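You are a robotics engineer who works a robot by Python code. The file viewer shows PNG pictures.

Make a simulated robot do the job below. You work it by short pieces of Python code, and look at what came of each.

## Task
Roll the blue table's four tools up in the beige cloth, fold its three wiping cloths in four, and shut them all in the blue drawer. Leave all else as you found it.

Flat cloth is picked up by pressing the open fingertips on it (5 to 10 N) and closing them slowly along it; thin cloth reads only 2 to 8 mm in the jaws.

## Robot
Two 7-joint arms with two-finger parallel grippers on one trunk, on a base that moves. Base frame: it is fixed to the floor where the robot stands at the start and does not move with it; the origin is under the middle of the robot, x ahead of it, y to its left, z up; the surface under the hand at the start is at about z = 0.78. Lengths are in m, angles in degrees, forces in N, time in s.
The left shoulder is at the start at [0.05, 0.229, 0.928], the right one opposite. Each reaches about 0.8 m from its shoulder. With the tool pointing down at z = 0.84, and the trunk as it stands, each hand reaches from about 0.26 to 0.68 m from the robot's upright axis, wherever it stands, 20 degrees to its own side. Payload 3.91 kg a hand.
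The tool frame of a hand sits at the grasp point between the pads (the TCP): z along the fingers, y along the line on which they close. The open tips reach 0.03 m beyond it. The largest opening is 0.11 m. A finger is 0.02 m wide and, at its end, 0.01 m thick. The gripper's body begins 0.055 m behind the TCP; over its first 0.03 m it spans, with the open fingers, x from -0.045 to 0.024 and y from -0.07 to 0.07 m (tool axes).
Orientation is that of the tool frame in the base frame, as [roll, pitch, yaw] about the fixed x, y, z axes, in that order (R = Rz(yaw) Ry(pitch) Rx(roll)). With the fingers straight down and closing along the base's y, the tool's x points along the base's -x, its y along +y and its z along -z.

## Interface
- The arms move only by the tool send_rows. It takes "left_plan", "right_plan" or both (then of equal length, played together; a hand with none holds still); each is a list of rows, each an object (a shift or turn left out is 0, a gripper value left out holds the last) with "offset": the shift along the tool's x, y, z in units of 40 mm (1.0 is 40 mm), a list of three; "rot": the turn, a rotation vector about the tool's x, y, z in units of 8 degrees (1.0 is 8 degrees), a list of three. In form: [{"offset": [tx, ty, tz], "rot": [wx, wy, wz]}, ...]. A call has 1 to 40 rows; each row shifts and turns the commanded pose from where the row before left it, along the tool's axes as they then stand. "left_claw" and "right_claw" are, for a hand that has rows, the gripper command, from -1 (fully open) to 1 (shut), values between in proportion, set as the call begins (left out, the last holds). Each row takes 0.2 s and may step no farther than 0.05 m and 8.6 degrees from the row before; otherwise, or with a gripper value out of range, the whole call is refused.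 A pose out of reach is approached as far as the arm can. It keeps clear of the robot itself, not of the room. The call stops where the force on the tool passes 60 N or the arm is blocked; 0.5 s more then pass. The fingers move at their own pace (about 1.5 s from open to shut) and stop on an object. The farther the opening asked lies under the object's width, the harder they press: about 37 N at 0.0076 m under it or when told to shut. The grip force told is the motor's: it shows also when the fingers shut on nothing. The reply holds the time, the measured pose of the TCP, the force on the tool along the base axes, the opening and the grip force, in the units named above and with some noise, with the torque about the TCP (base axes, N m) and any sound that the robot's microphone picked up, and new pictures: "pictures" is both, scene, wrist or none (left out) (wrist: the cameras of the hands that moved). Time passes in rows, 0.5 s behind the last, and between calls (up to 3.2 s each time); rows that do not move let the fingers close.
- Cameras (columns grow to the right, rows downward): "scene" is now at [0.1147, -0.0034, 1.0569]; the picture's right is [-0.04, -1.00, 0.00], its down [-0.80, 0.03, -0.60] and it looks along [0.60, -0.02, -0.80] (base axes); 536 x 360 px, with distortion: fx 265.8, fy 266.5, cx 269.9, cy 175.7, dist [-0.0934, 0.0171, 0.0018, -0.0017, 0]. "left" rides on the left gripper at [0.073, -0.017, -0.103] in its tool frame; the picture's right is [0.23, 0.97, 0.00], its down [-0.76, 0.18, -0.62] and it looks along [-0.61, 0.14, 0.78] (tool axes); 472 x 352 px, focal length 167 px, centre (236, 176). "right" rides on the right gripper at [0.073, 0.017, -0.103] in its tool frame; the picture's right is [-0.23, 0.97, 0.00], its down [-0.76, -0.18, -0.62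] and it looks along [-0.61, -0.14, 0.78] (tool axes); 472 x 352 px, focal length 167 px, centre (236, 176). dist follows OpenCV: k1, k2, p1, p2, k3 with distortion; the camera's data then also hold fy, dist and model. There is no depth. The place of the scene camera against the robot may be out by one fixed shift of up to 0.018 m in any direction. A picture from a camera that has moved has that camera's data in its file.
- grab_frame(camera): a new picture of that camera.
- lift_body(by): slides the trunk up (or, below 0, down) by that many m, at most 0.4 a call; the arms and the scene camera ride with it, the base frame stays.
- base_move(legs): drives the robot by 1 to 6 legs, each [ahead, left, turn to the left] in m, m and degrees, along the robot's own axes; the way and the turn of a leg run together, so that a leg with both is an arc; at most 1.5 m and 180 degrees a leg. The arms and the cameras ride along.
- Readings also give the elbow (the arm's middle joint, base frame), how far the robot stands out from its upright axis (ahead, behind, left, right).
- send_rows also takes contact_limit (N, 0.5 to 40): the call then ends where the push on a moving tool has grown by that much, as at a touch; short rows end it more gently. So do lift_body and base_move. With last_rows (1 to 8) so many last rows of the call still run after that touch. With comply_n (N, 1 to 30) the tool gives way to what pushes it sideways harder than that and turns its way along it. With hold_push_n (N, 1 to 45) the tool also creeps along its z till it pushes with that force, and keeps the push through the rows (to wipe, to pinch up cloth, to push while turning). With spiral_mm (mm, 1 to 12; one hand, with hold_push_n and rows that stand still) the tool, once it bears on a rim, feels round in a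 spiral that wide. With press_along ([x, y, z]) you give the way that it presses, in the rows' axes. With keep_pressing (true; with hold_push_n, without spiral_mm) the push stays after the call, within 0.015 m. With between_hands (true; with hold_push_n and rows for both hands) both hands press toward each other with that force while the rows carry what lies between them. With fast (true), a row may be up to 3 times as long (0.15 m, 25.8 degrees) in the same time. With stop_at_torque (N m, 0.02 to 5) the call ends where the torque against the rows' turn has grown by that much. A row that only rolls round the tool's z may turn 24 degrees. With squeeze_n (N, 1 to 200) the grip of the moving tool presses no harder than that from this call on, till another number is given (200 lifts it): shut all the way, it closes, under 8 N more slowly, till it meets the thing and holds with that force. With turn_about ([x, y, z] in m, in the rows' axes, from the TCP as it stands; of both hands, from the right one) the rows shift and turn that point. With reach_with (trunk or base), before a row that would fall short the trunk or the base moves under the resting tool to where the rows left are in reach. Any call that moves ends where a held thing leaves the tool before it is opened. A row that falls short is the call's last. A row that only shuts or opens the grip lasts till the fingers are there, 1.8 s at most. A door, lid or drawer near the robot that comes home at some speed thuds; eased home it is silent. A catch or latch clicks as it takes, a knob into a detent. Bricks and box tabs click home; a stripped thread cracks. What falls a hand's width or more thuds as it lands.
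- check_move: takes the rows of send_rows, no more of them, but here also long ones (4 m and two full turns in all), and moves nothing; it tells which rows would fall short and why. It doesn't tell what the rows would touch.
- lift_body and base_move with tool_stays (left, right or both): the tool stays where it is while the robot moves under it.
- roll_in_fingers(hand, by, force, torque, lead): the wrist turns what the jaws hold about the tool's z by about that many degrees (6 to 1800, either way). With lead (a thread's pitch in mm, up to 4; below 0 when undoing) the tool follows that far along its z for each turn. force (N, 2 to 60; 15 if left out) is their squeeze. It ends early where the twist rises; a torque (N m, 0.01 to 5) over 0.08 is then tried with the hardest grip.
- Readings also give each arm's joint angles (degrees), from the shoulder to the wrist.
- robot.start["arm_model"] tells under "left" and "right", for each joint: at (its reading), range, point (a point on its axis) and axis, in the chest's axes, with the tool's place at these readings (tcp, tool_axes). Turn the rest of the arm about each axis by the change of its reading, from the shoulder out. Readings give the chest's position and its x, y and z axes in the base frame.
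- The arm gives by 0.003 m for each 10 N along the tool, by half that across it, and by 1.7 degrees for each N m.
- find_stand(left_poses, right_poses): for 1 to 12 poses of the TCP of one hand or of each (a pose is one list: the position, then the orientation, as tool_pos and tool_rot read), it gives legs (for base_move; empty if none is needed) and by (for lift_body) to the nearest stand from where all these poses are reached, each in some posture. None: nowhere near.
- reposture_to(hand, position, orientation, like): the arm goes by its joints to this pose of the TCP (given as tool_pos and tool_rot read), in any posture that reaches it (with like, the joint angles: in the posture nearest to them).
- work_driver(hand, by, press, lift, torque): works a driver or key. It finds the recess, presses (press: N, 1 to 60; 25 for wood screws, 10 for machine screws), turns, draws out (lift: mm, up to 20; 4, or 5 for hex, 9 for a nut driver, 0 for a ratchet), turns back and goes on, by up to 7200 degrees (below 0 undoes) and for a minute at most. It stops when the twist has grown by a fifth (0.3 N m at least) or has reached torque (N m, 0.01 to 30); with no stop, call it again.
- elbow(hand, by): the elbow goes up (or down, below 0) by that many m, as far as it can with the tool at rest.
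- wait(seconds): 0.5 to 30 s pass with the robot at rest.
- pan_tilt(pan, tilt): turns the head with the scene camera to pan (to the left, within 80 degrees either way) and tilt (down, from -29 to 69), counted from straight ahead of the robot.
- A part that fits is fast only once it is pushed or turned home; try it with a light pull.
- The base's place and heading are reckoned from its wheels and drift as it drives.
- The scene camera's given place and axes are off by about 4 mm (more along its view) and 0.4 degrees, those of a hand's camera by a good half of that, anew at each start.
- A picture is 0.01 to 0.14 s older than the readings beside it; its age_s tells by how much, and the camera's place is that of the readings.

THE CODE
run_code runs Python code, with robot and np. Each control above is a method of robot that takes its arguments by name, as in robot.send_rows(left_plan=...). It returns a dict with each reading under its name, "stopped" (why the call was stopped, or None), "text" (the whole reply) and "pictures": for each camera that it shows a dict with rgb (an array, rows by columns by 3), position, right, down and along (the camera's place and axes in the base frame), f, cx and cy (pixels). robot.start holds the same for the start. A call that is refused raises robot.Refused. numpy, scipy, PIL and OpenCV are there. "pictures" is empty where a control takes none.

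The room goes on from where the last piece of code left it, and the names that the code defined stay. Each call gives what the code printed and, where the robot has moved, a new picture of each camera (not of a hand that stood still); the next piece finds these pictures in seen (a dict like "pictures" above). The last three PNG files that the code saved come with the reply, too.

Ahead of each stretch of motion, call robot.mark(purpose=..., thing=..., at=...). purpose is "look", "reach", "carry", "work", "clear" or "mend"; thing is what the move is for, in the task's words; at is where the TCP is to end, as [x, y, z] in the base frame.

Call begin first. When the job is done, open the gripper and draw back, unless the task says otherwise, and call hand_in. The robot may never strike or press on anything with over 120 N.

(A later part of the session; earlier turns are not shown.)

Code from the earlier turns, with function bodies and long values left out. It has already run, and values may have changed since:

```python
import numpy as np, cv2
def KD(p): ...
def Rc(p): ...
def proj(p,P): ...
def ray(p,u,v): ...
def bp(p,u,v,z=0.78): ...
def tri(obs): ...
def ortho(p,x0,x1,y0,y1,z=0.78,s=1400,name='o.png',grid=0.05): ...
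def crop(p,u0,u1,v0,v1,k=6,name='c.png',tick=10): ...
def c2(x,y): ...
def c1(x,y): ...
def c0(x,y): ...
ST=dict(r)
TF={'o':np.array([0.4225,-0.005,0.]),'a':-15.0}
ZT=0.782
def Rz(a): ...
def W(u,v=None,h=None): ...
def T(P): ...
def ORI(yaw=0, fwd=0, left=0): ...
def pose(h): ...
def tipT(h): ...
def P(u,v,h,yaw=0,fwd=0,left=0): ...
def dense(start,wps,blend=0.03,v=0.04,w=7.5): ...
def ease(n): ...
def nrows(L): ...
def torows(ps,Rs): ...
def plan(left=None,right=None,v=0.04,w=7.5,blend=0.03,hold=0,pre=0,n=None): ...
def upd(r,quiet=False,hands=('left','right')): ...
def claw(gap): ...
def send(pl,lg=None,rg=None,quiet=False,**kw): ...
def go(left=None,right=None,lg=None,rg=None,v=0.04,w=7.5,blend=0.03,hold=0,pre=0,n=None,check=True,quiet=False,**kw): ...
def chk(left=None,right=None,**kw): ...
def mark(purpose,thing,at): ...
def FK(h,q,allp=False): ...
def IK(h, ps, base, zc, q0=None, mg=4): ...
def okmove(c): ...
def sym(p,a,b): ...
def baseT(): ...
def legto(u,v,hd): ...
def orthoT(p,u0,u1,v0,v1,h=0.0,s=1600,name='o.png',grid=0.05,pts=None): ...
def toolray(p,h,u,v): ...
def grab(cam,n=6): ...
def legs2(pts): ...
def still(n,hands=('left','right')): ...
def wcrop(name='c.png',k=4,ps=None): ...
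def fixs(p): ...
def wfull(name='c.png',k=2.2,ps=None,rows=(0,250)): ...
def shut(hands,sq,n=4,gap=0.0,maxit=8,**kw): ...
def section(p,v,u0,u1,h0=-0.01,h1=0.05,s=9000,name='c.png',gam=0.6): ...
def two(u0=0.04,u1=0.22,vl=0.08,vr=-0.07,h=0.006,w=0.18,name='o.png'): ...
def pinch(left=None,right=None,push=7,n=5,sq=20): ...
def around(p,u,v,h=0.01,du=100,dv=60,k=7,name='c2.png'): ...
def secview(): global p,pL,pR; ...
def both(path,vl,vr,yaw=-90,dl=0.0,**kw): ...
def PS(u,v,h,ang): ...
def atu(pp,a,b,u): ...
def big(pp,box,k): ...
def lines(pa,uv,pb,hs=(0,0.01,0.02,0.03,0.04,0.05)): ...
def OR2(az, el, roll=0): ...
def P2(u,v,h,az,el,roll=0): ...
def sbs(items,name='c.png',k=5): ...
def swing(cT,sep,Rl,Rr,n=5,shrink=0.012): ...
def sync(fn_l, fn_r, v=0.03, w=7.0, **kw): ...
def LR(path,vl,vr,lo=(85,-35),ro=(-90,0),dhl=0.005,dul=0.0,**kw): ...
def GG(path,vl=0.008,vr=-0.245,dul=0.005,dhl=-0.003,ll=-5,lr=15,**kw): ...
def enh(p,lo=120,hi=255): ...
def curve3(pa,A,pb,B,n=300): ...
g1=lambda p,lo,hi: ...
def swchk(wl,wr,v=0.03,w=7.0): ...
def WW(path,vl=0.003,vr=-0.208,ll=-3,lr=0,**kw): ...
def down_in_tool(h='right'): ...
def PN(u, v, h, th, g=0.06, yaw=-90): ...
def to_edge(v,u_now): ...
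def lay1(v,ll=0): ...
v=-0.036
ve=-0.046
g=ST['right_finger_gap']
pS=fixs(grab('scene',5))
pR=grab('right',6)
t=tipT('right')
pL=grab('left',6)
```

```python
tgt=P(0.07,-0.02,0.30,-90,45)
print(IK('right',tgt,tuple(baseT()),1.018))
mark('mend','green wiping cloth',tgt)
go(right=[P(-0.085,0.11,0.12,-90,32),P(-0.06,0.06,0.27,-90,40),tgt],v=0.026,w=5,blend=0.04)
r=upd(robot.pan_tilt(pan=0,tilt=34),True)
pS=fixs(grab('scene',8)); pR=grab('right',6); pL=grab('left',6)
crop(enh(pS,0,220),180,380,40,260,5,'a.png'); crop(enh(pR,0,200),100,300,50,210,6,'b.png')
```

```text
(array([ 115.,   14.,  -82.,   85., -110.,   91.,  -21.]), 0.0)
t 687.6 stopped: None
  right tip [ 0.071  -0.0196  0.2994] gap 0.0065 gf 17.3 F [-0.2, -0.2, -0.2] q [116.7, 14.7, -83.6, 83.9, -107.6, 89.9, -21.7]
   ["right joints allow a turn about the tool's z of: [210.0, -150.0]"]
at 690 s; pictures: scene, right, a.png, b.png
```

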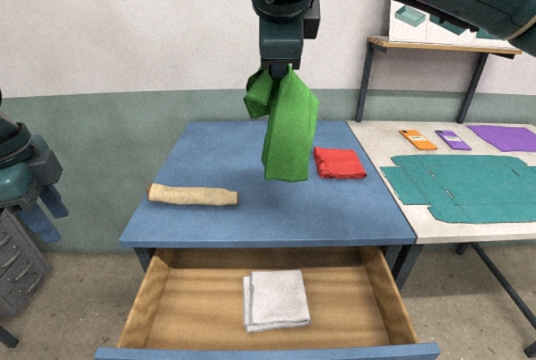

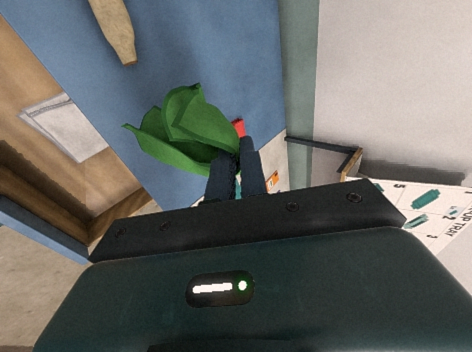

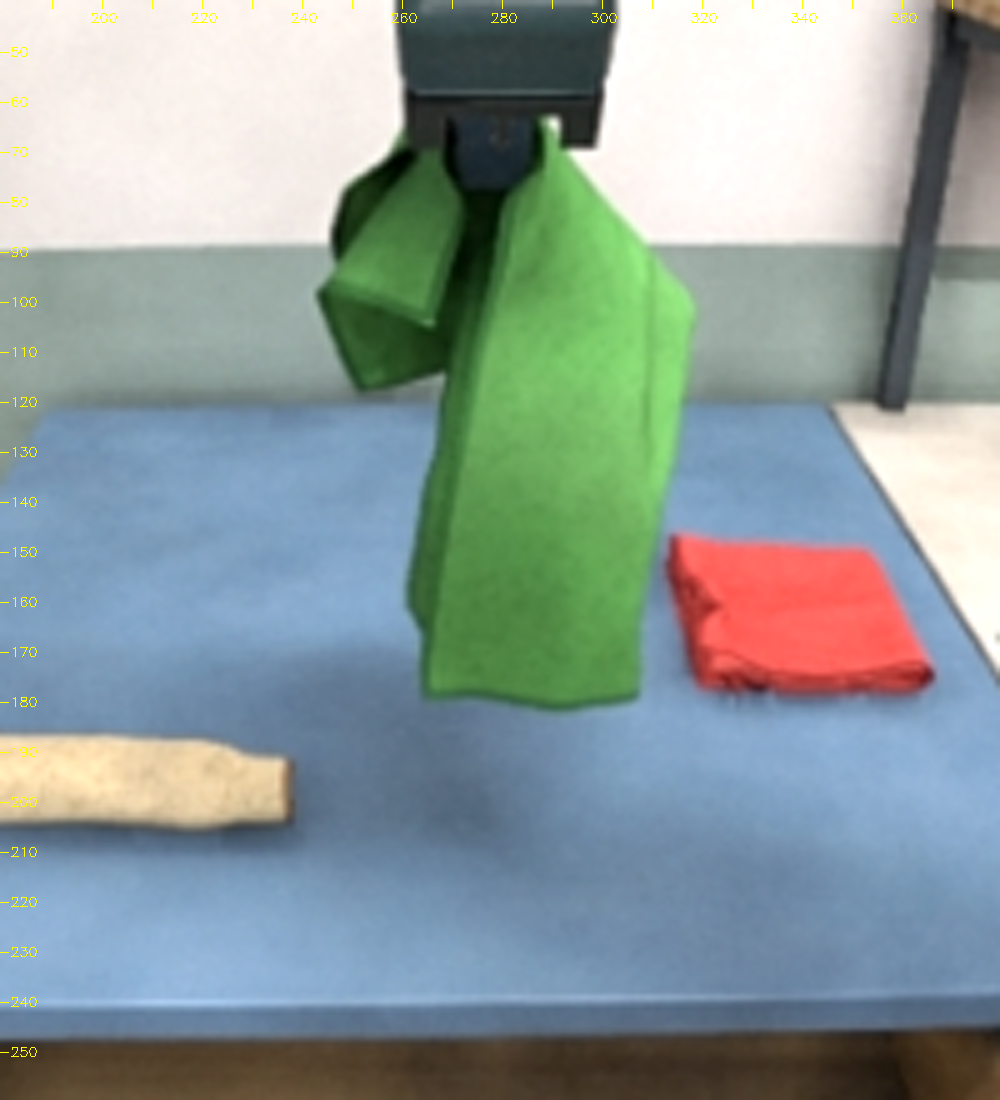

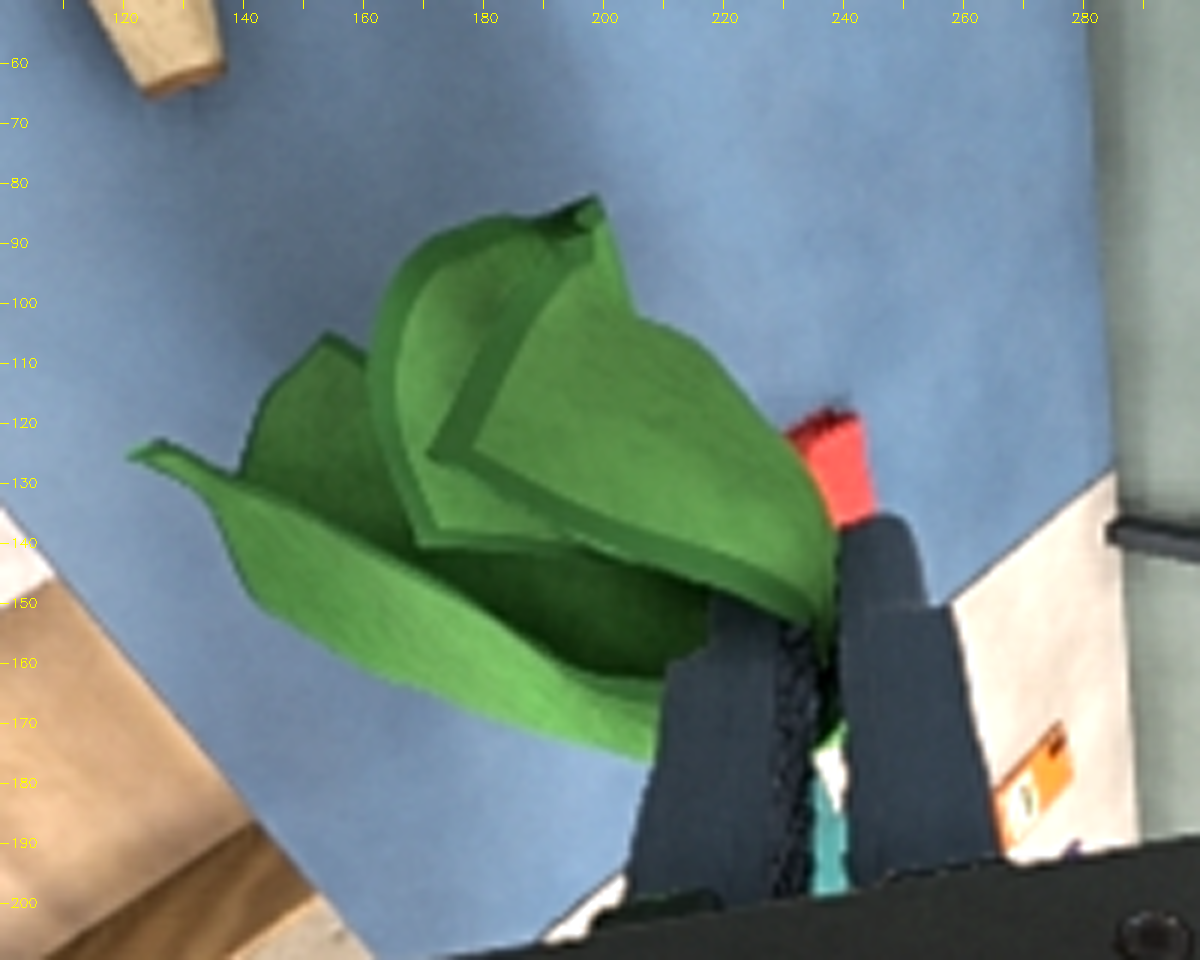

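```python
for nm,obs in [('NR',[(pS,264.3,179),(pR,121.5,126)]),('NR2',[(pS,264.3,179),(pR,125.5,122.5)]),('FR',[(pS,261,160),(pR,153.5,105)]),('FL',[(pS,252.5,117.5),(pR,198.5,82)]),('NL2',[(pS,266,104),(pR,169,140)])]:
    X,e=tri(obs); print(nm,T(X),np.round(e,4),'len',np.linalg.norm(T(X)-tipT('right')).round(3))
curve3(pS,[(264.3,179),(266,165),(269,150),(272,130),(276,105),(280,85)],pR,[(121.5,126),(125.5,122.5),(139,129),(155,135),(170,144),(185,155),(196,162),(210,163)])
crop(enh(pS,0,200),235,325,55,190,8,'a.png'); crop(enh(pR,0,170),110,220,95,185,10,'b.png')
print(ST['left_joint angles'],ST['chest position'])
```

```text
NR [0.0227 0.0043 0.1267] [0.0017 0.0017] len 0.181
NR2 [0.0304 0.0048 0.1212] [0.0013 0.0013] len 0.184
FR [0.0736 0.0125 0.1346] [0.0003 0.0003] len 0.168
FL [0.1154 0.0279 0.2031] [0.0008 0.0008] len 0.116
NL2 [0.0334 0.0017 0.2574] [0.0003 0.0003] len 0.06
[264.3 179. ] [([0.03, 0.0048, 0.1215], 0.0013)]
[266. 165.] [([0.0307, 0.0028, 0.1499], 0.0001)]
[269. 150.] [([0.0348, -0.0025, 0.1771], 0.0001)]
[272. 130.] [([0.0385, -0.0073, 0.2119], 0.0)]
[276. 105.] [([0.0382, -0.0133, 0.254], 0.0001)]
[280.  85.] [([0.0405, -0.0191, 0.2842], 0.0)]
[131.9, 66.0, -121.8, 111.5, 104.0, -87.2, -30.0] [-0.0625, 0.1238, 1.013]
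at 690 s; pictures: a.png, b.png
```

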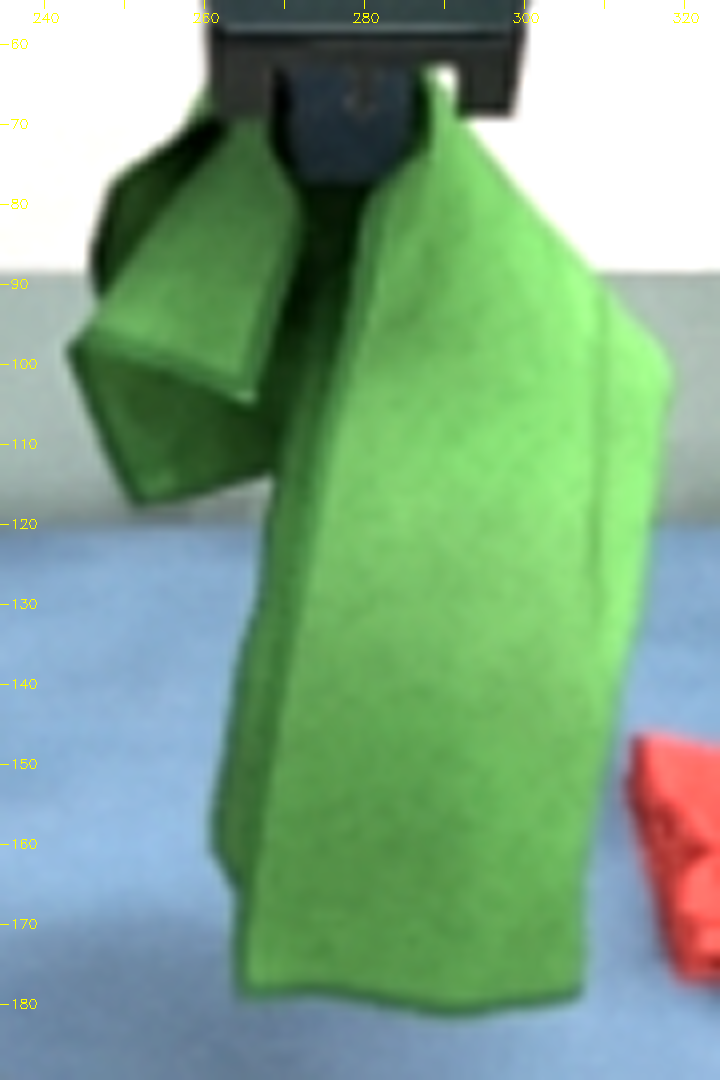

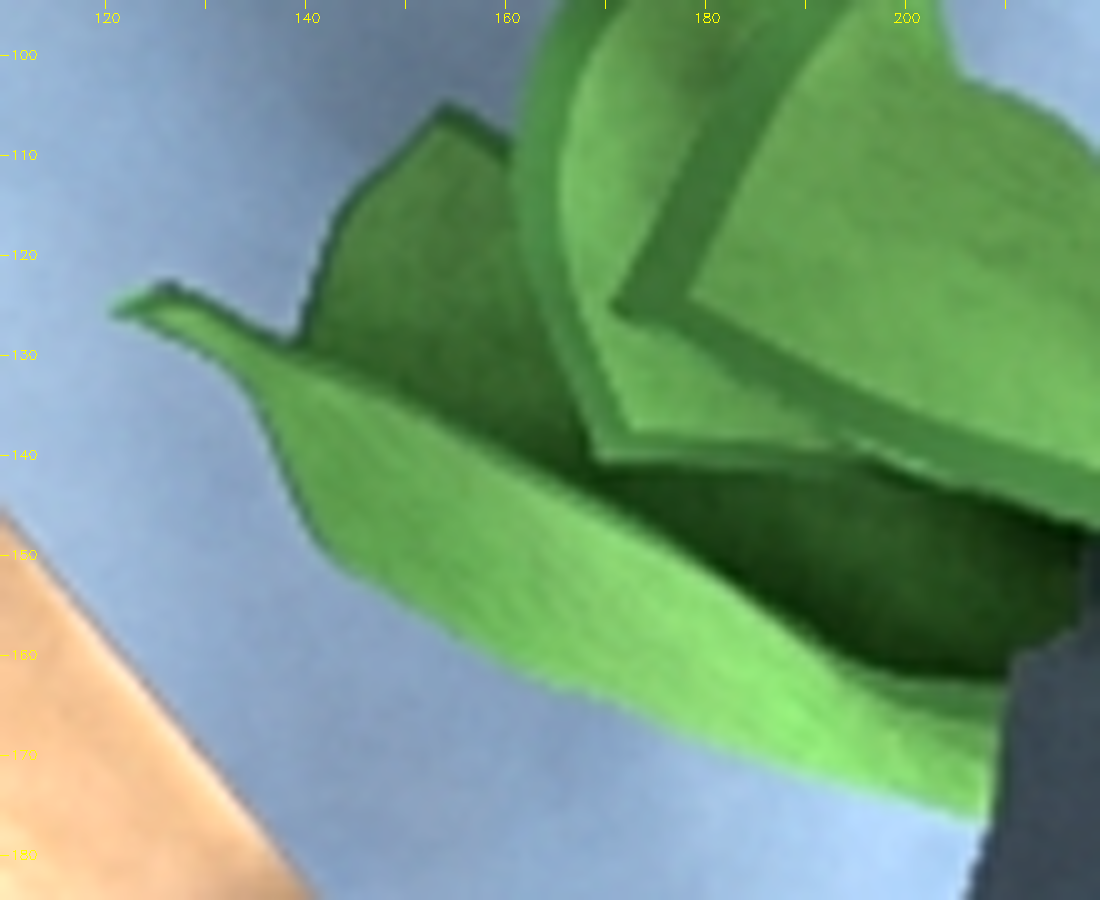

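```python
zc=ST['chest position'][2]
def chain(h,ps,base,q0=None):
    q=q0
    for p in ps:
        q,e=IK(h,p,base,zc,q); print('   ',h,T(p[0]+p[1].apply([0,0,.03])).round(3),q,e)
    return q
for b in [(-0.502,-0.006,0),(-0.455,-0.006,0)]:
    print(b)
    chain('left',[P2(0.03,0.08,0.17,-85,16,0),P2(0.033,-0.02,0.15,-85,16,0),P2(0.07,0.0,0.17,-85,50,0),P(0.13,0.0,0.19,-90,20),P(0.17,0.0,0.12,-90,25),P(0.04,0,0.013,-90,35)],b)
    chain('right',[P(0.08,-0.06,0.28,-135,35),P(0.1,-0.11,0.26,-180,28),P(0.12,-0.14,0.22,-225,22),P(0.13,-0.16,0.19,-270,20),P(0.17,-0.16,0.12,-270,25),P(0.04,-0.16,0.013,-270,35),P(0.05,-0.1,0.05,-225,15),P(0.105,0.02,0.003,-180,10),P(0.105,-0.08,0.1,-180,10,18),P(0.105,-0.18,0.013,-180,10,18),P(0.105,-0.17,0.005,-180,5),P(0.06,-0.17,0.005,-135,0),P(0.04,-0.17,0.005,-90,0),P(-0.04,-0.17,0.0,-90,60),P(-0.09,-0.16,0,-90,28),P(-0.11,-0.16,-0.163,-90,3),P(0.02,-0.16,-0.163,-90,38)],b)
```

```text
(-0.502, -0.006, 0)
    left [0.03 0.08 0.17] [ 89.  51. -89.  87. 158. -51. -76.] 0.0
    left [ 0.033 -0.02   0.15 ] [ 89.  39. -92.  88. 156. -38. -73.] 0.0
    left [ 0.07 -0.    0.17] [ 108.   24. -102.   68.  136.  -64.  -48.] 0.0
    left [0.13 0.   0.19] [ 116.   -2. -109.   46.  107.  -81.  -45.] 0.0
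    left [ 0.17 -0.    0.12] [ 107.   -2. -110.   44.   99.  -71.  -44.] 0.0
    left [0.04  0.    0.013] [ 110.   10. -120.   98.   68.  -62.    8.] 0.0
    right [ 0.08 -0.06  0.28] [ 110.   17.  -76.   78. -106.   96.   14.] 0.0
    right [ 0.1  -0.11  0.26] [ 103.   19.  -67.   72. -109.  102.   48.] 0.0
    right [ 0.12 -0.14  0.22] [  93.   16.  -54.   65. -121.  108.   83.] 0.0
    right [ 0.13 -0.16  0.19] [  86.   14.  -44.   64. -131.  111.  122.] 0.0
    right [ 0.17 -0.16  0.12] [  80.   16.  -49.   63. -133.   96.  122.] 0.0
    right [ 0.04  -0.16   0.013] [  58.   37.  -58.  112. -141.   92.  148.] 0.0
    right [ 0.05 -0.1   0.05] [  79.   24.  -69.   88. -114.   98.  103.] 0.0
    right [0.105 0.02  0.003] [  83.   -5.  -76.   45. -113.   89.   48.] 0.0
    right [ 0.105 -0.08   0.1  ] [  83.   20.  -62.   67. -101.   91.   43.] 0.0
    right [ 0.105 -0.18   0.013] [  71.   32.  -59.   71. -102.   86.   33.] 0.0
    right [ 0.105 -0.17   0.005] [  81.   23.  -74.   63. -107.   93.   38.] 0.0
    right [ 0.06  -0.17   0.005] [ 83.  28. -79.  72. -99.  96.  -1.] 0.0
    right [ 0.04  -0.17   0.005] [ 87.  31. -86.  79. -93.  92. -42.] 0.0
    right [-0.04 -0.17  0.  ] [ 115.   27. -143.  136. -160.   79.   44.] 20.2
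    right [-0.09 -0.16  0.  ] [ 131.   29. -143.  135. -118.   50.   20.] 0.0
    right [-0.11  -0.16  -0.163] [ 101.   28. -139.  110. -101.   45.   -6.] 0.0
    right [ 0.02  -0.16  -0.163] [  95.   23. -142.  103. -153.   49.   32.] 0.0
(-0.455, -0.006, 0)
    left [0.03 0.08 0.17] [ 89.  58. -89. 100. 156. -46. -73.] 0.0
    left [ 0.033 -0.02   0.15 ] [ 89.  45. -93. 100. 153. -32. -69.] 0.0
    left [ 0.07 -0.    0.17] [ 110.   31. -100.   83.  131.  -60.  -40.] 0.0
    left [0.13 0.   0.19] [ 121.    5. -110.   65.  109.  -78.  -35.] 0.0
    left [ 0.17 -0.    0.12] [ 113.    4. -113.   64.   99.  -68.  -32.] 0.0
    left [0.04  0.    0.013] [ 112.   11. -120.  108.   66.  -65.   16.] 0.0
    right [ 0.08 -0.06  0.28] [116.  21. -81.  90. -99.  96.  23.] 0.0
    right [ 0.1  -0.11  0.26] [110.  26. -76.  85. -98.  99.  58.] 0.0
    right [ 0.12 -0.14  0.22] [  99.   26.  -68.   80. -104.  104.   96.] 0.0
    right [ 0.13 -0.16  0.19] [  88.   24.  -54.   80. -116.  110.  134.] 0.0
    right [ 0.17 -0.16  0.12] [  82.   26.  -60.   79. -121.   96.  134.] 0.0
    right [ 0.04  -0.16   0.013] [  71.   45.  -76.  122. -135.   87.  163.] 0.0
    right [ 0.05 -0.1   0.05] [  91.   30.  -85.  100. -103.   90.  115.] 0.0
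    right [0.105 0.02  0.003] [  88.    3.  -89.   65. -101.   85.   62.] 0.0
    right [ 0.105 -0.08   0.1  ] [ 89.  29. -75.  82. -90.  84.  53.] 0.0
    right [ 0.105 -0.18   0.013] [ 78.  43. -74.  86. -93.  78.  41.] 0.0
    right [ 0.105 -0.17   0.005] [ 86.  31. -85.  79. -97.  89.  48.] 0.0
    right [ 0.06  -0.17   0.005] [ 87.  35. -86.  87. -93.  92.   7.] 0.0
    right [ 0.04  -0.17   0.005] [ 91.  37. -92.  93. -90.  88. -34.] 0.0
    right [-0.04 -0.17  0.  ] [ 111.   22. -143.  140. -160.   88.   50.] 30.7
    right [-0.09 -0.16  0.  ] [  80.   48.  -89.  140. -126.   92.    1.] 16.6
    right [-0.11  -0.16  -0.163] [  64.   46.  -96.  120. -122.   78.  -11.] 0.0
    right [ 0.02  -0.16  -0.163] [  76.   39. -118.  113. -160.   64.   14.] 0.0
at 690 s; pictures: none, as the robot has not moved
```

```python
curve3(pS,[(270,178),(278,178.5),(290,181),(300,180),(306,179)],pR,[(121.5,126),(130,130),(134,133),(138,141),(143,150)])
az,el=-88,16
mark('mend','green wiping cloth',P2(0.031,-0.02,0.15,az,el,0))
go(left=[P(-0.03,0.22,0.16,-82,0,-35),P2(0.022,0.10,0.175,az,24,0),P2(0.029,0.035,0.163,az,el,0)],lg=0.032,v=0.03,w=8,blend=0.03)
pS=fixs(grab('scene',8)); pL=grab('left',6); pR=grab('right',6)
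g=np.array([0.031,0.0,0.15])
sbs([(enh(pL,0,200),W(*g),55,75),(enh(pS,0,220),W(*g),50,75),(enh(pR,0,200),W(*g),50,75)],k=5)
```

```text
[270. 178.] [([0.0277, -0.0041, 0.1248], 0.0)]
[278.  178.5] [([0.0319, -0.0184, 0.1208], 0.0)]
[290. 181.] [([0.0306, -0.0401, 0.1162], 0.0)]
[300. 180.] [([0.0317, -0.0513, 0.1146], 0.0074)]
[306. 179.] [([0.0321, -0.057, 0.1147], 0.0128)]
t 693.1 stopped: None
  left tip [0.0298 0.0347 0.1628] gap 0.032 gf 0.0 F [1.9, -0.9, 1.0] q [76.9, 43.0, -72.0, 85.7, 142.5, -52.8, -66.4]
   ["left joints allow a turn about the tool's z of: [120.0, -250.0]"]
at 693 s; pictures: scene, left, c.png
```

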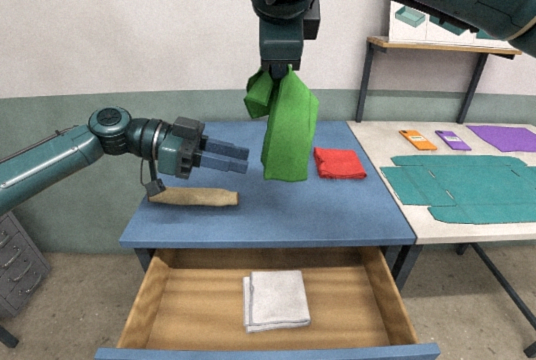

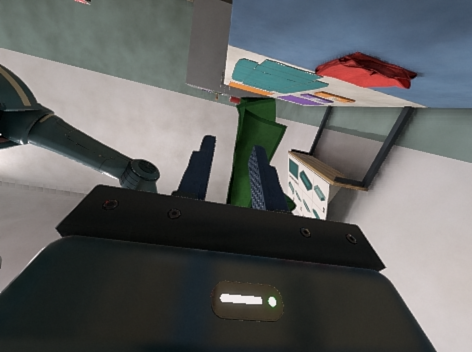

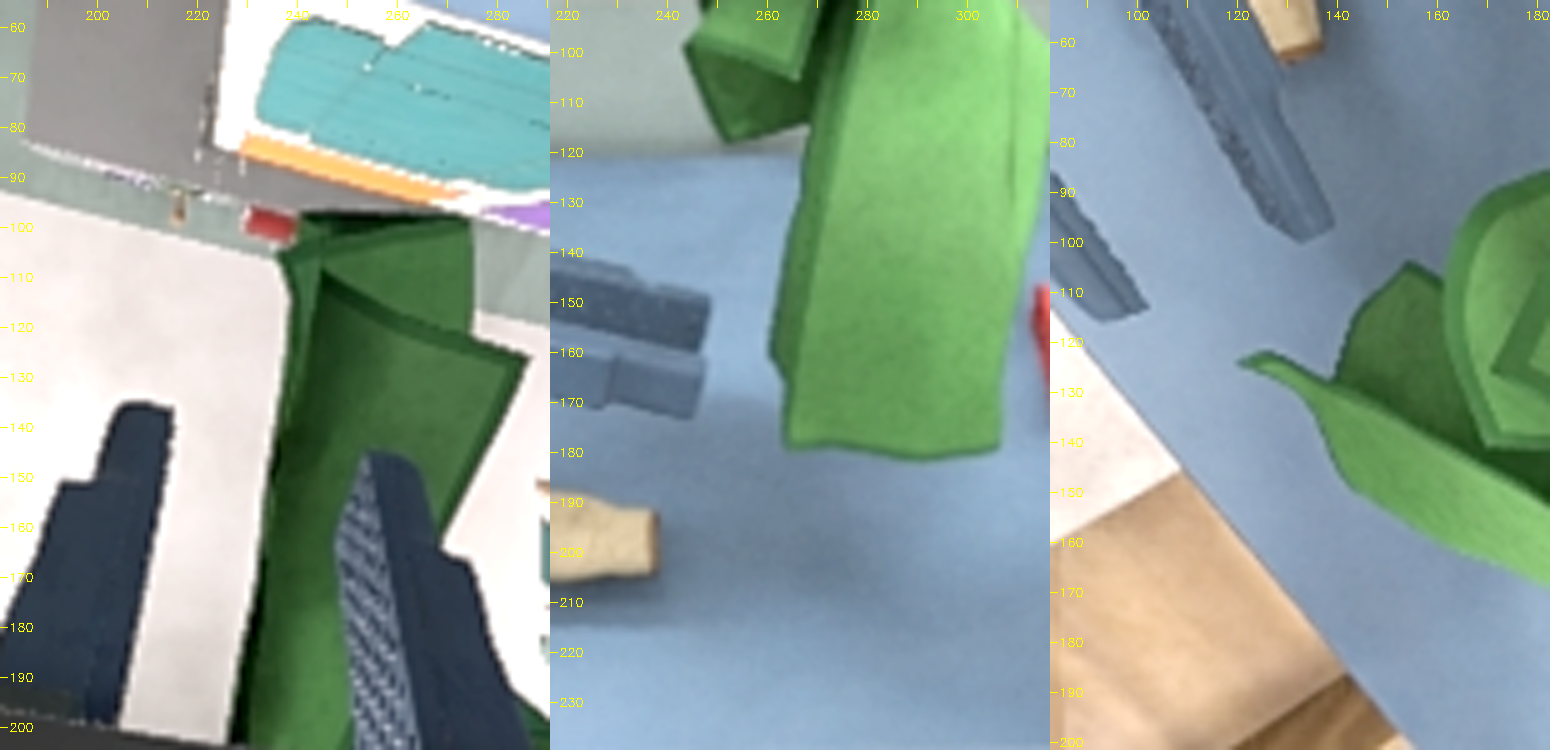

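```python
for nm,obs in [('NR4',[(pS,264.3,179),(pL,236.5,105)]),('NR4r',[(pR,123,124.5),(pL,236.5,105)]),('NR3',[(pS,261,160),(pL,286,126)]),('NR3r',[(pR,153.5,105),(pL,286,126)])]:
    X,e=tri(obs); print(nm,T(X),np.round(e,4))
curve3(pS,[(261.5,155),(263,145),(265,135)],pL,[(286,126),(278,144),(269,162),(262,176)])
curve3(pS,[(265,170),(266.5,160),(269,148)],pL,[(236.5,105),(239,115),(237,135),(234,155),(231,175)])
crop(enh(pL,0,130),222,300,88,200,9,'a.png')
```

```text
NR4 [0.0252 0.0061 0.1255] [0.0001 0.0001]
NR4r [0.0256 0.0031 0.1254] [0.0002 0.0002]
NR3 [0.0773 0.0131 0.1336] [0.0001 0.0001]
NR3r [0.0757 0.0126 0.1333] [0.0017 0.0017]
[261.5 155. ] [([0.0765, 0.0119, 0.1449], 0.0)]
[263. 145.] [([0.0743, 0.0087, 0.1671], 0.0)]
[265. 135.] [([0.0723, 0.0048, 0.1882], 0.0)]
[265. 170.] [([0.0306, 0.0048, 0.141], 0.0)]
[266.5 160. ] [([0.0329, 0.002, 0.1598], 0.0)]
[269. 148.] [([0.0349, -0.0023, 0.1819], 0.0)]
at 693 s; pictures: a.png
```

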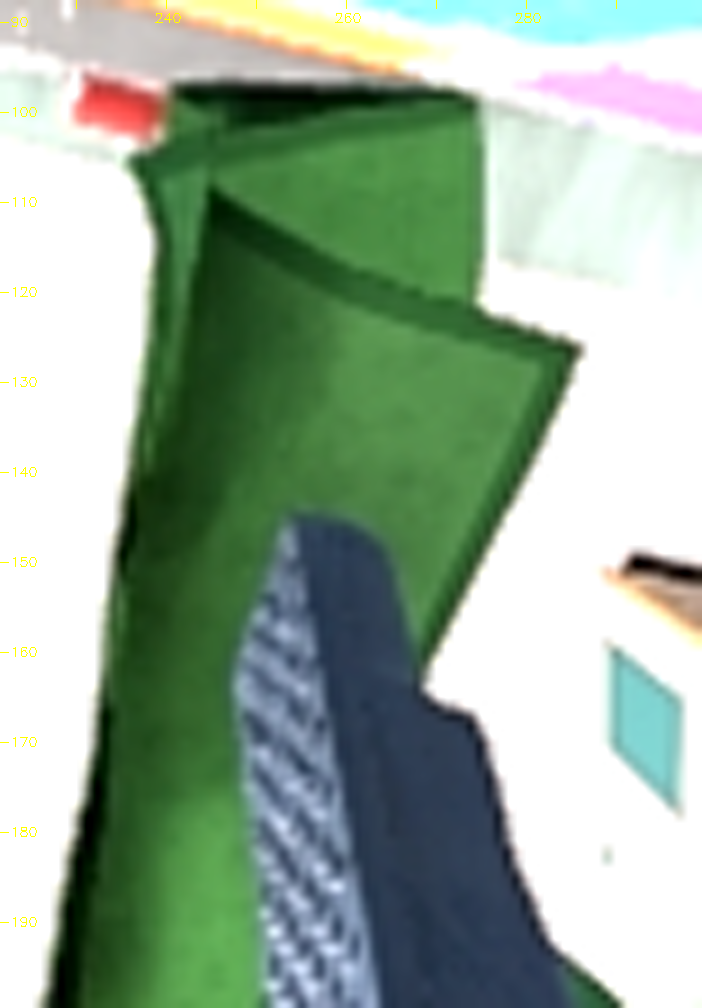

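```python
az,el=-80,14
Rg=OR2(az,el,0); d3=Rz(-TF['a']).apply(Rg.apply([0,0,1]))
m=np.array([0.0538,0.0068,0.155])
mark('mend','green wiping cloth',P2(*(m+0.026*d3),az,el,0))
go(left=[P2(*(m-0.02*d3),az,el,0),P2(*(m+0.026*d3),az,el,0)],lg=0.072,v=0.011,w=4,blend=0.006,pre=1)
pS=fixs(grab('scene',5)); pL=grab('left',6); pR=grab('right',6)
sbs([(enh(pL,0,170),W(*m),65,75),(enh(pS,0,220),W(*m),45,75),(enh(pR,0,200),W(*m),50,75)],k=5)
```

```text
t 695.8 stopped: None
  left tip [ 0.0581 -0.0177  0.1489] gap 0.072 gf 0.2 F [2.1, -1.2, 0.7] q [77.2, 37.0, -76.0, 85.7, 138.1, -38.0, -61.4]
   ["left joints allow a turn about the tool's z of: [120.0, -250.0]"]
at 696 s; pictures: scene, left, c.png
```

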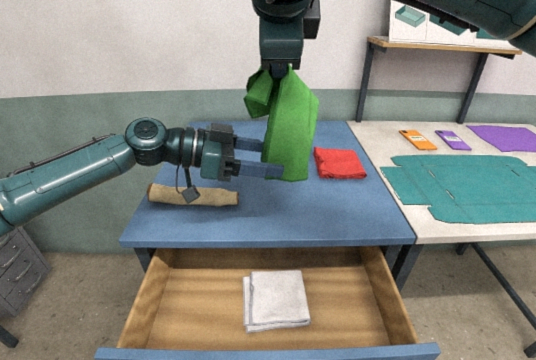

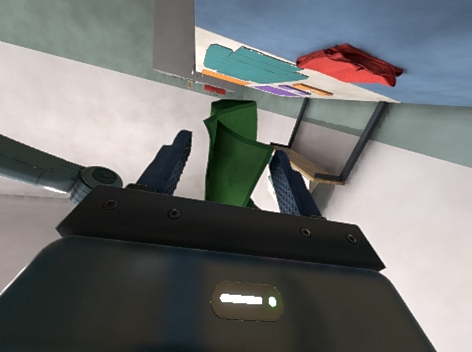

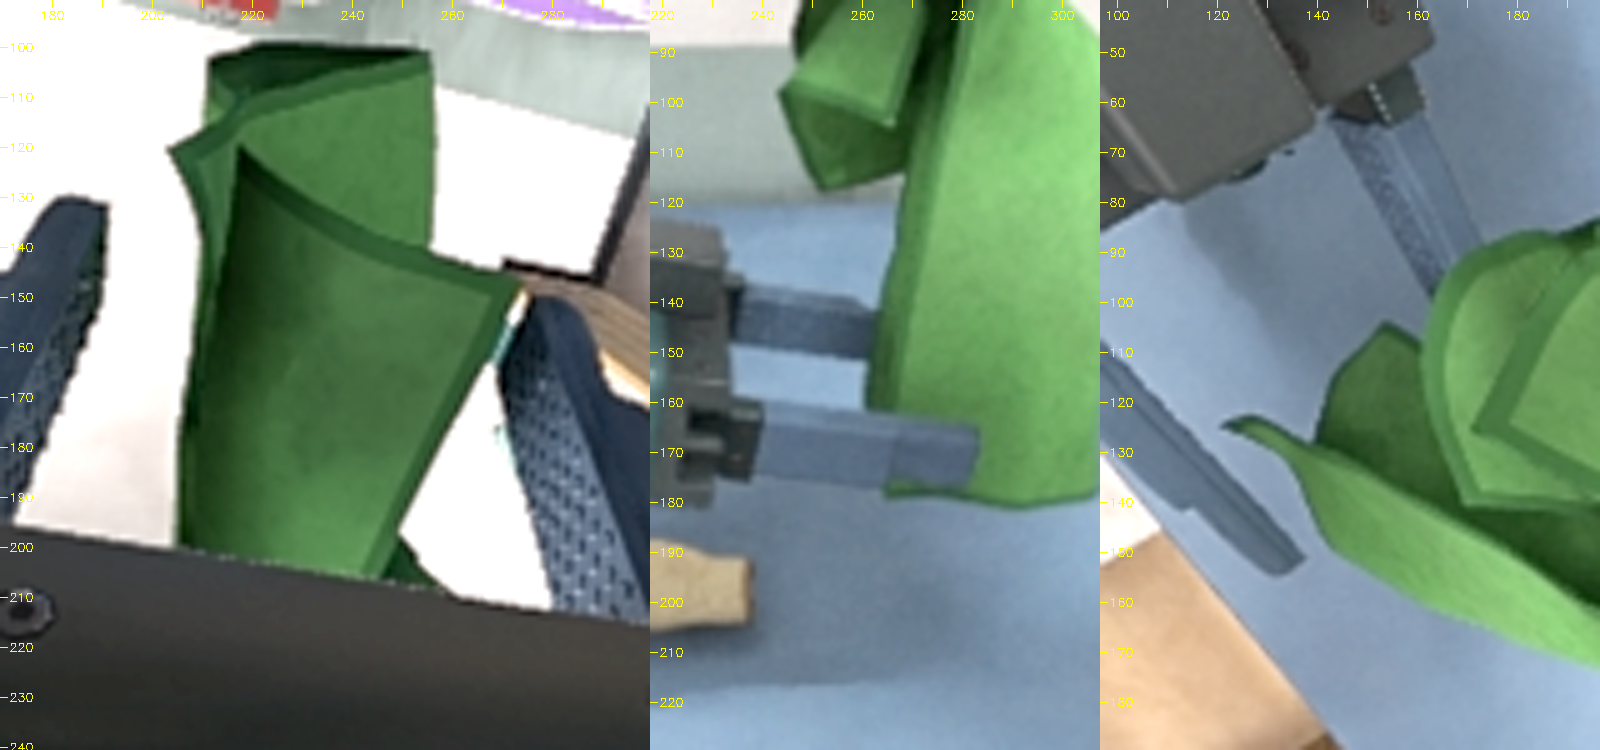

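```python
shut(['left'],18,n=5)
pS=fixs(grab('scene',5)); pL=grab('left',6); pR=grab('right',6)
sbs([(enh(pL,0,170),W(*m),65,75),(enh(pS,0,220),W(*m),45,75),(enh(pR,0,200),W(*m),50,75)],k=5)
print(np.linalg.norm(tipT('left')-tipT('right')))
```

```text
shut [('left', 0.0079, 17.9, array([ 0.0583, -0.0176,  0.1489]), [2.0, -1.1, 0.8])]
0.15123543226864578
at 700 s; pictures: scene, left, c.png
```

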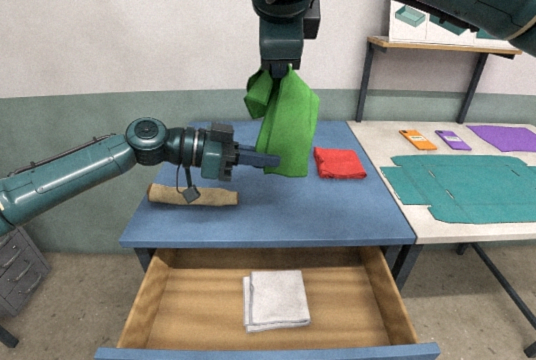

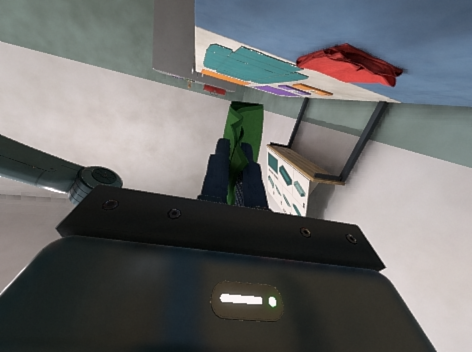

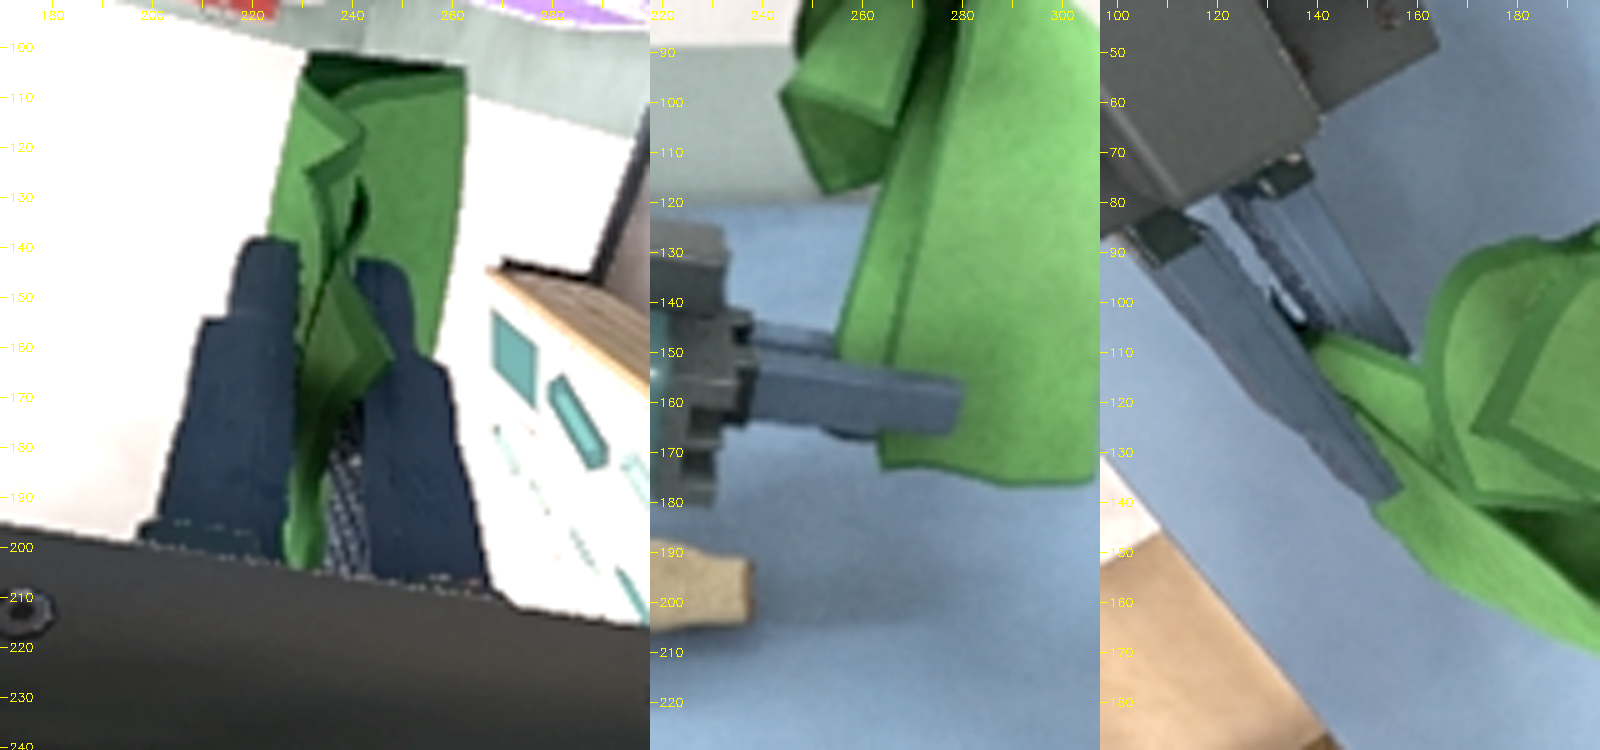

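```python
wl=[P2(0.07,-0.01,0.17,-82,30,0),P(0.085,-0.003,0.19,-87,6,-40),P(0.10,0.0,0.205,-89,12,-20),P(0.115,0.002,0.21,-90,15,-3)]
wr=[P(0.085,-0.065,0.295,-135,36),P(0.10,-0.11,0.275,-180,28),P(0.11,-0.14,0.245,-225,22),P(0.115,-0.155,0.212,-270,15,3)]
mark('mend','green wiping cloth',wr[-1])
sync(wl,wr,v=0.03,w=8)
pS=fixs(grab('scene',6)); pL=grab('left',5); pR=grab('right',5)
crop(enh(pS,0,220),210,420,60,240,6,'a.png'); wfull('b.png',ps=(enh(pL,0,200),enh(pR,0,200)))
```

```text
t 705.3 stopped: None
  left tip [0.1145 0.0027 0.2103] gap 0.0076 gf 17.8 F [0.6, -0.4, 0.1] q [115.7, -1.3, -103.7, 42.0, 109.8, -86.9, -47.7]
  right tip [ 0.1154 -0.1552  0.2121] gap 0.0036 gf 16.3 F [0.1, 0.1, 0.2] q [101.8, 21.1, -71.6, 59.4, -99.0, 101.4, 127.3]
   ["left joints allow a turn about the tool's z of: [120.0, -230.0]", "right joints allow a turn about the tool's z of: [40.0, -300.0]"]
at 706 s; pictures: scene, right, left, a.png, b.png
```

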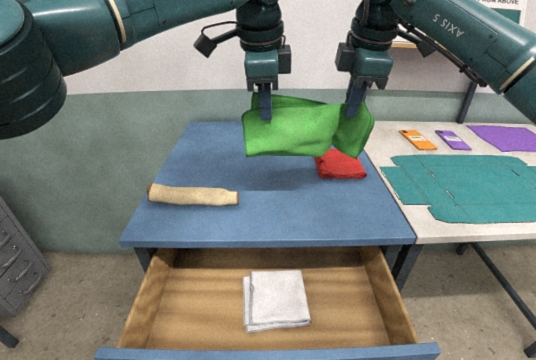

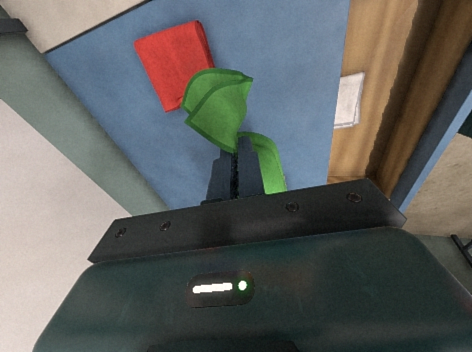

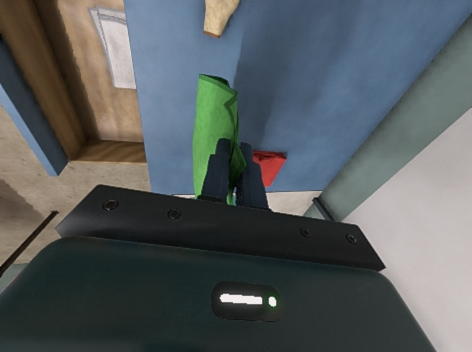

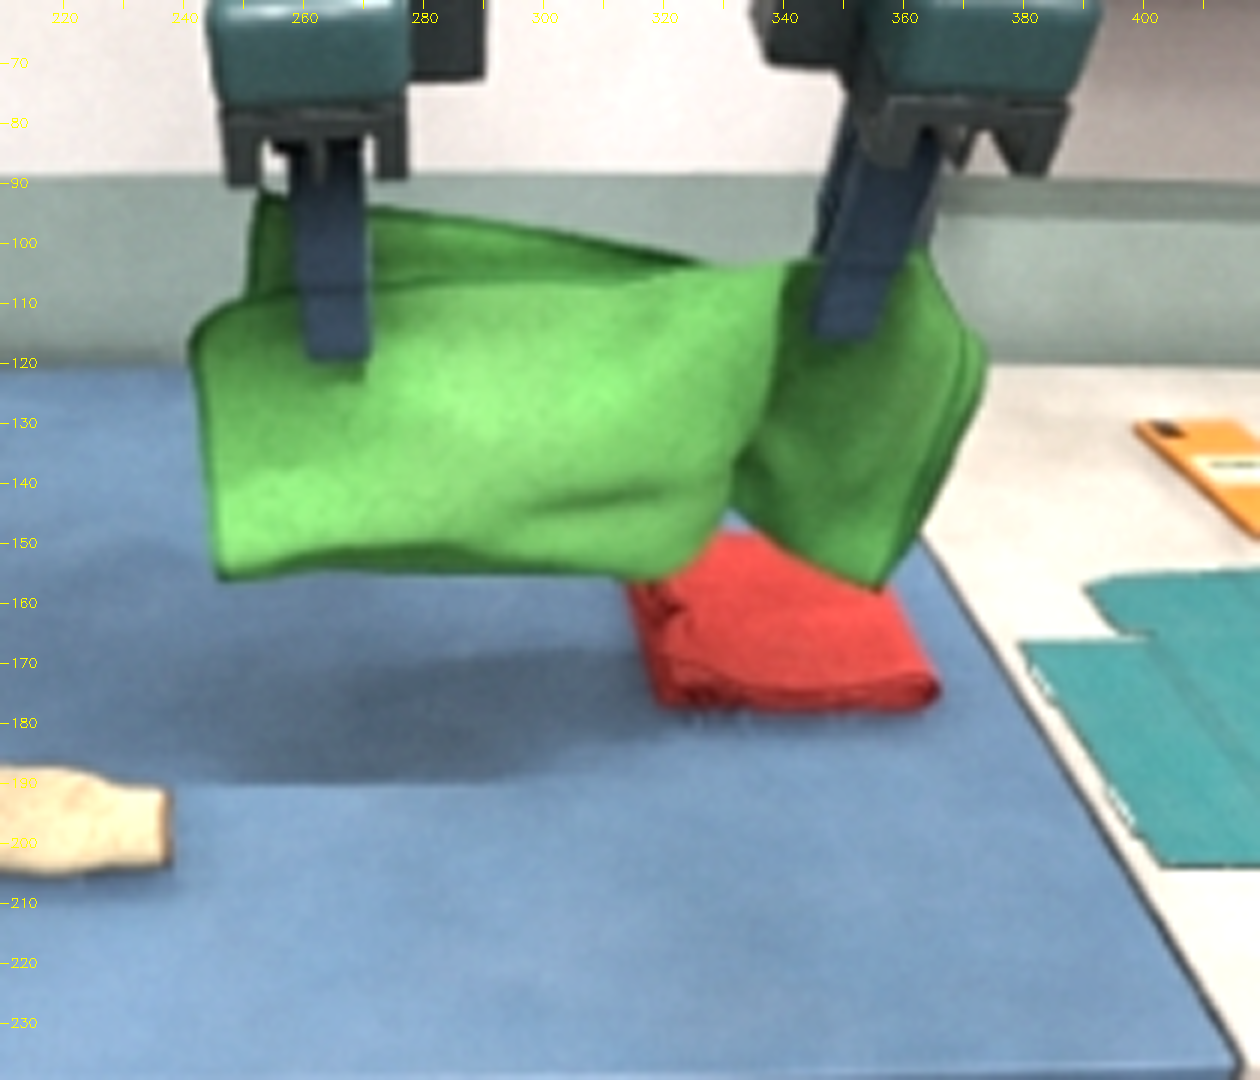

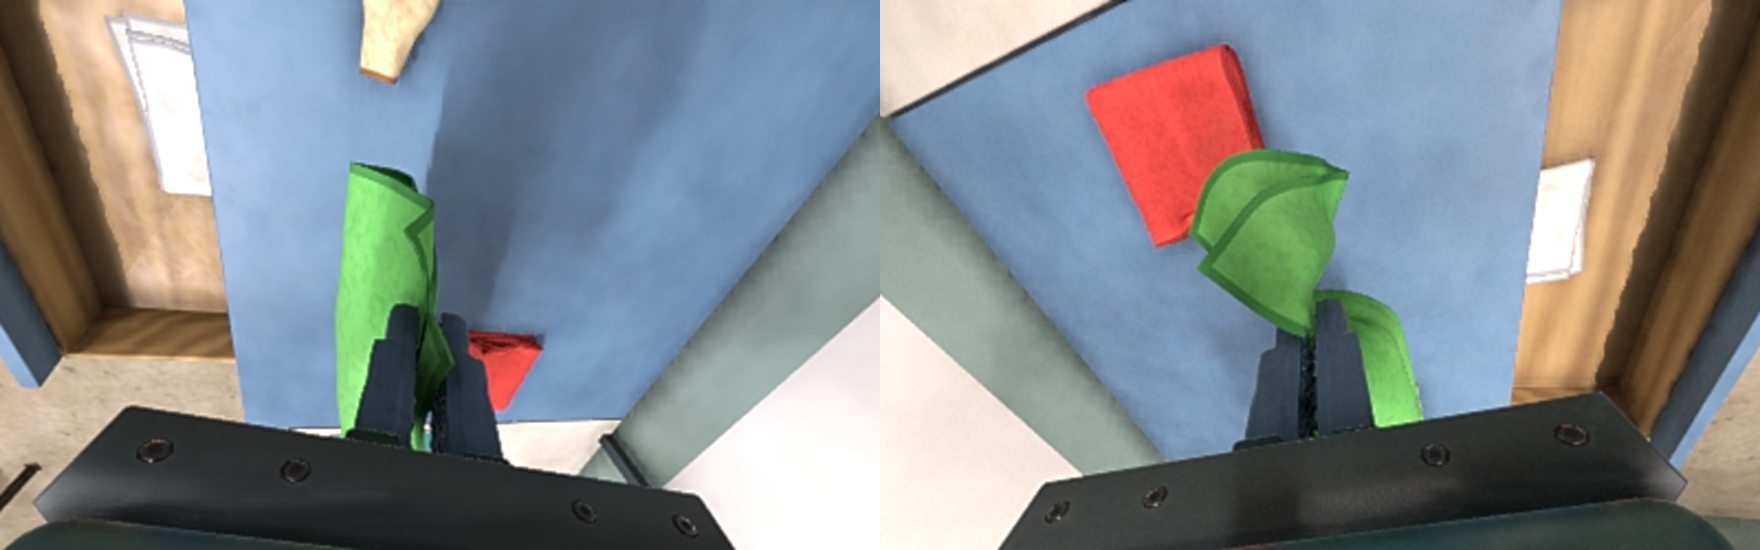

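```python
mark('mend','green wiping cloth',P(0.06,-0.178,0.0145,-270,38))
sync([P(0.14,0.004,0.165,-90,20,0)],[P(0.14,-0.176,0.165,-270,20,0)],v=0.012,w=4)
pS=fixs(grab('scene',6)); pL=grab('left',5); pR=grab('right',5)
crop(enh(pS,0,220),210,420,70,220,6,'a.png'); wfull('b.png',ps=(enh(pL,0,200),enh(pR,0,200)))
```

```text
t 707.0 stopped: None
  left tip [0.1402 0.0012 0.1638] gap 0.0076 gf 17.7 F [0.1, -5.4, -1.1] q [112.6, -1.8, -108.8, 45.2, 105.5, -78.1, -45.0]
  right tip [ 0.1393 -0.1724  0.1652] gap 0.0036 gf 16.5 F [0.3, 4.6, 1.2] q [97.0, 24.5, -74.5, 64.5, -104.8, 93.4, 127.5]
   ["left joints allow a turn about the tool's z of: [120.0, -220.0]", "right joints allow a turn about the tool's z of: [40.0, -300.0]"]
at 707 s; pictures: scene, right, left, a.png, b.png
```

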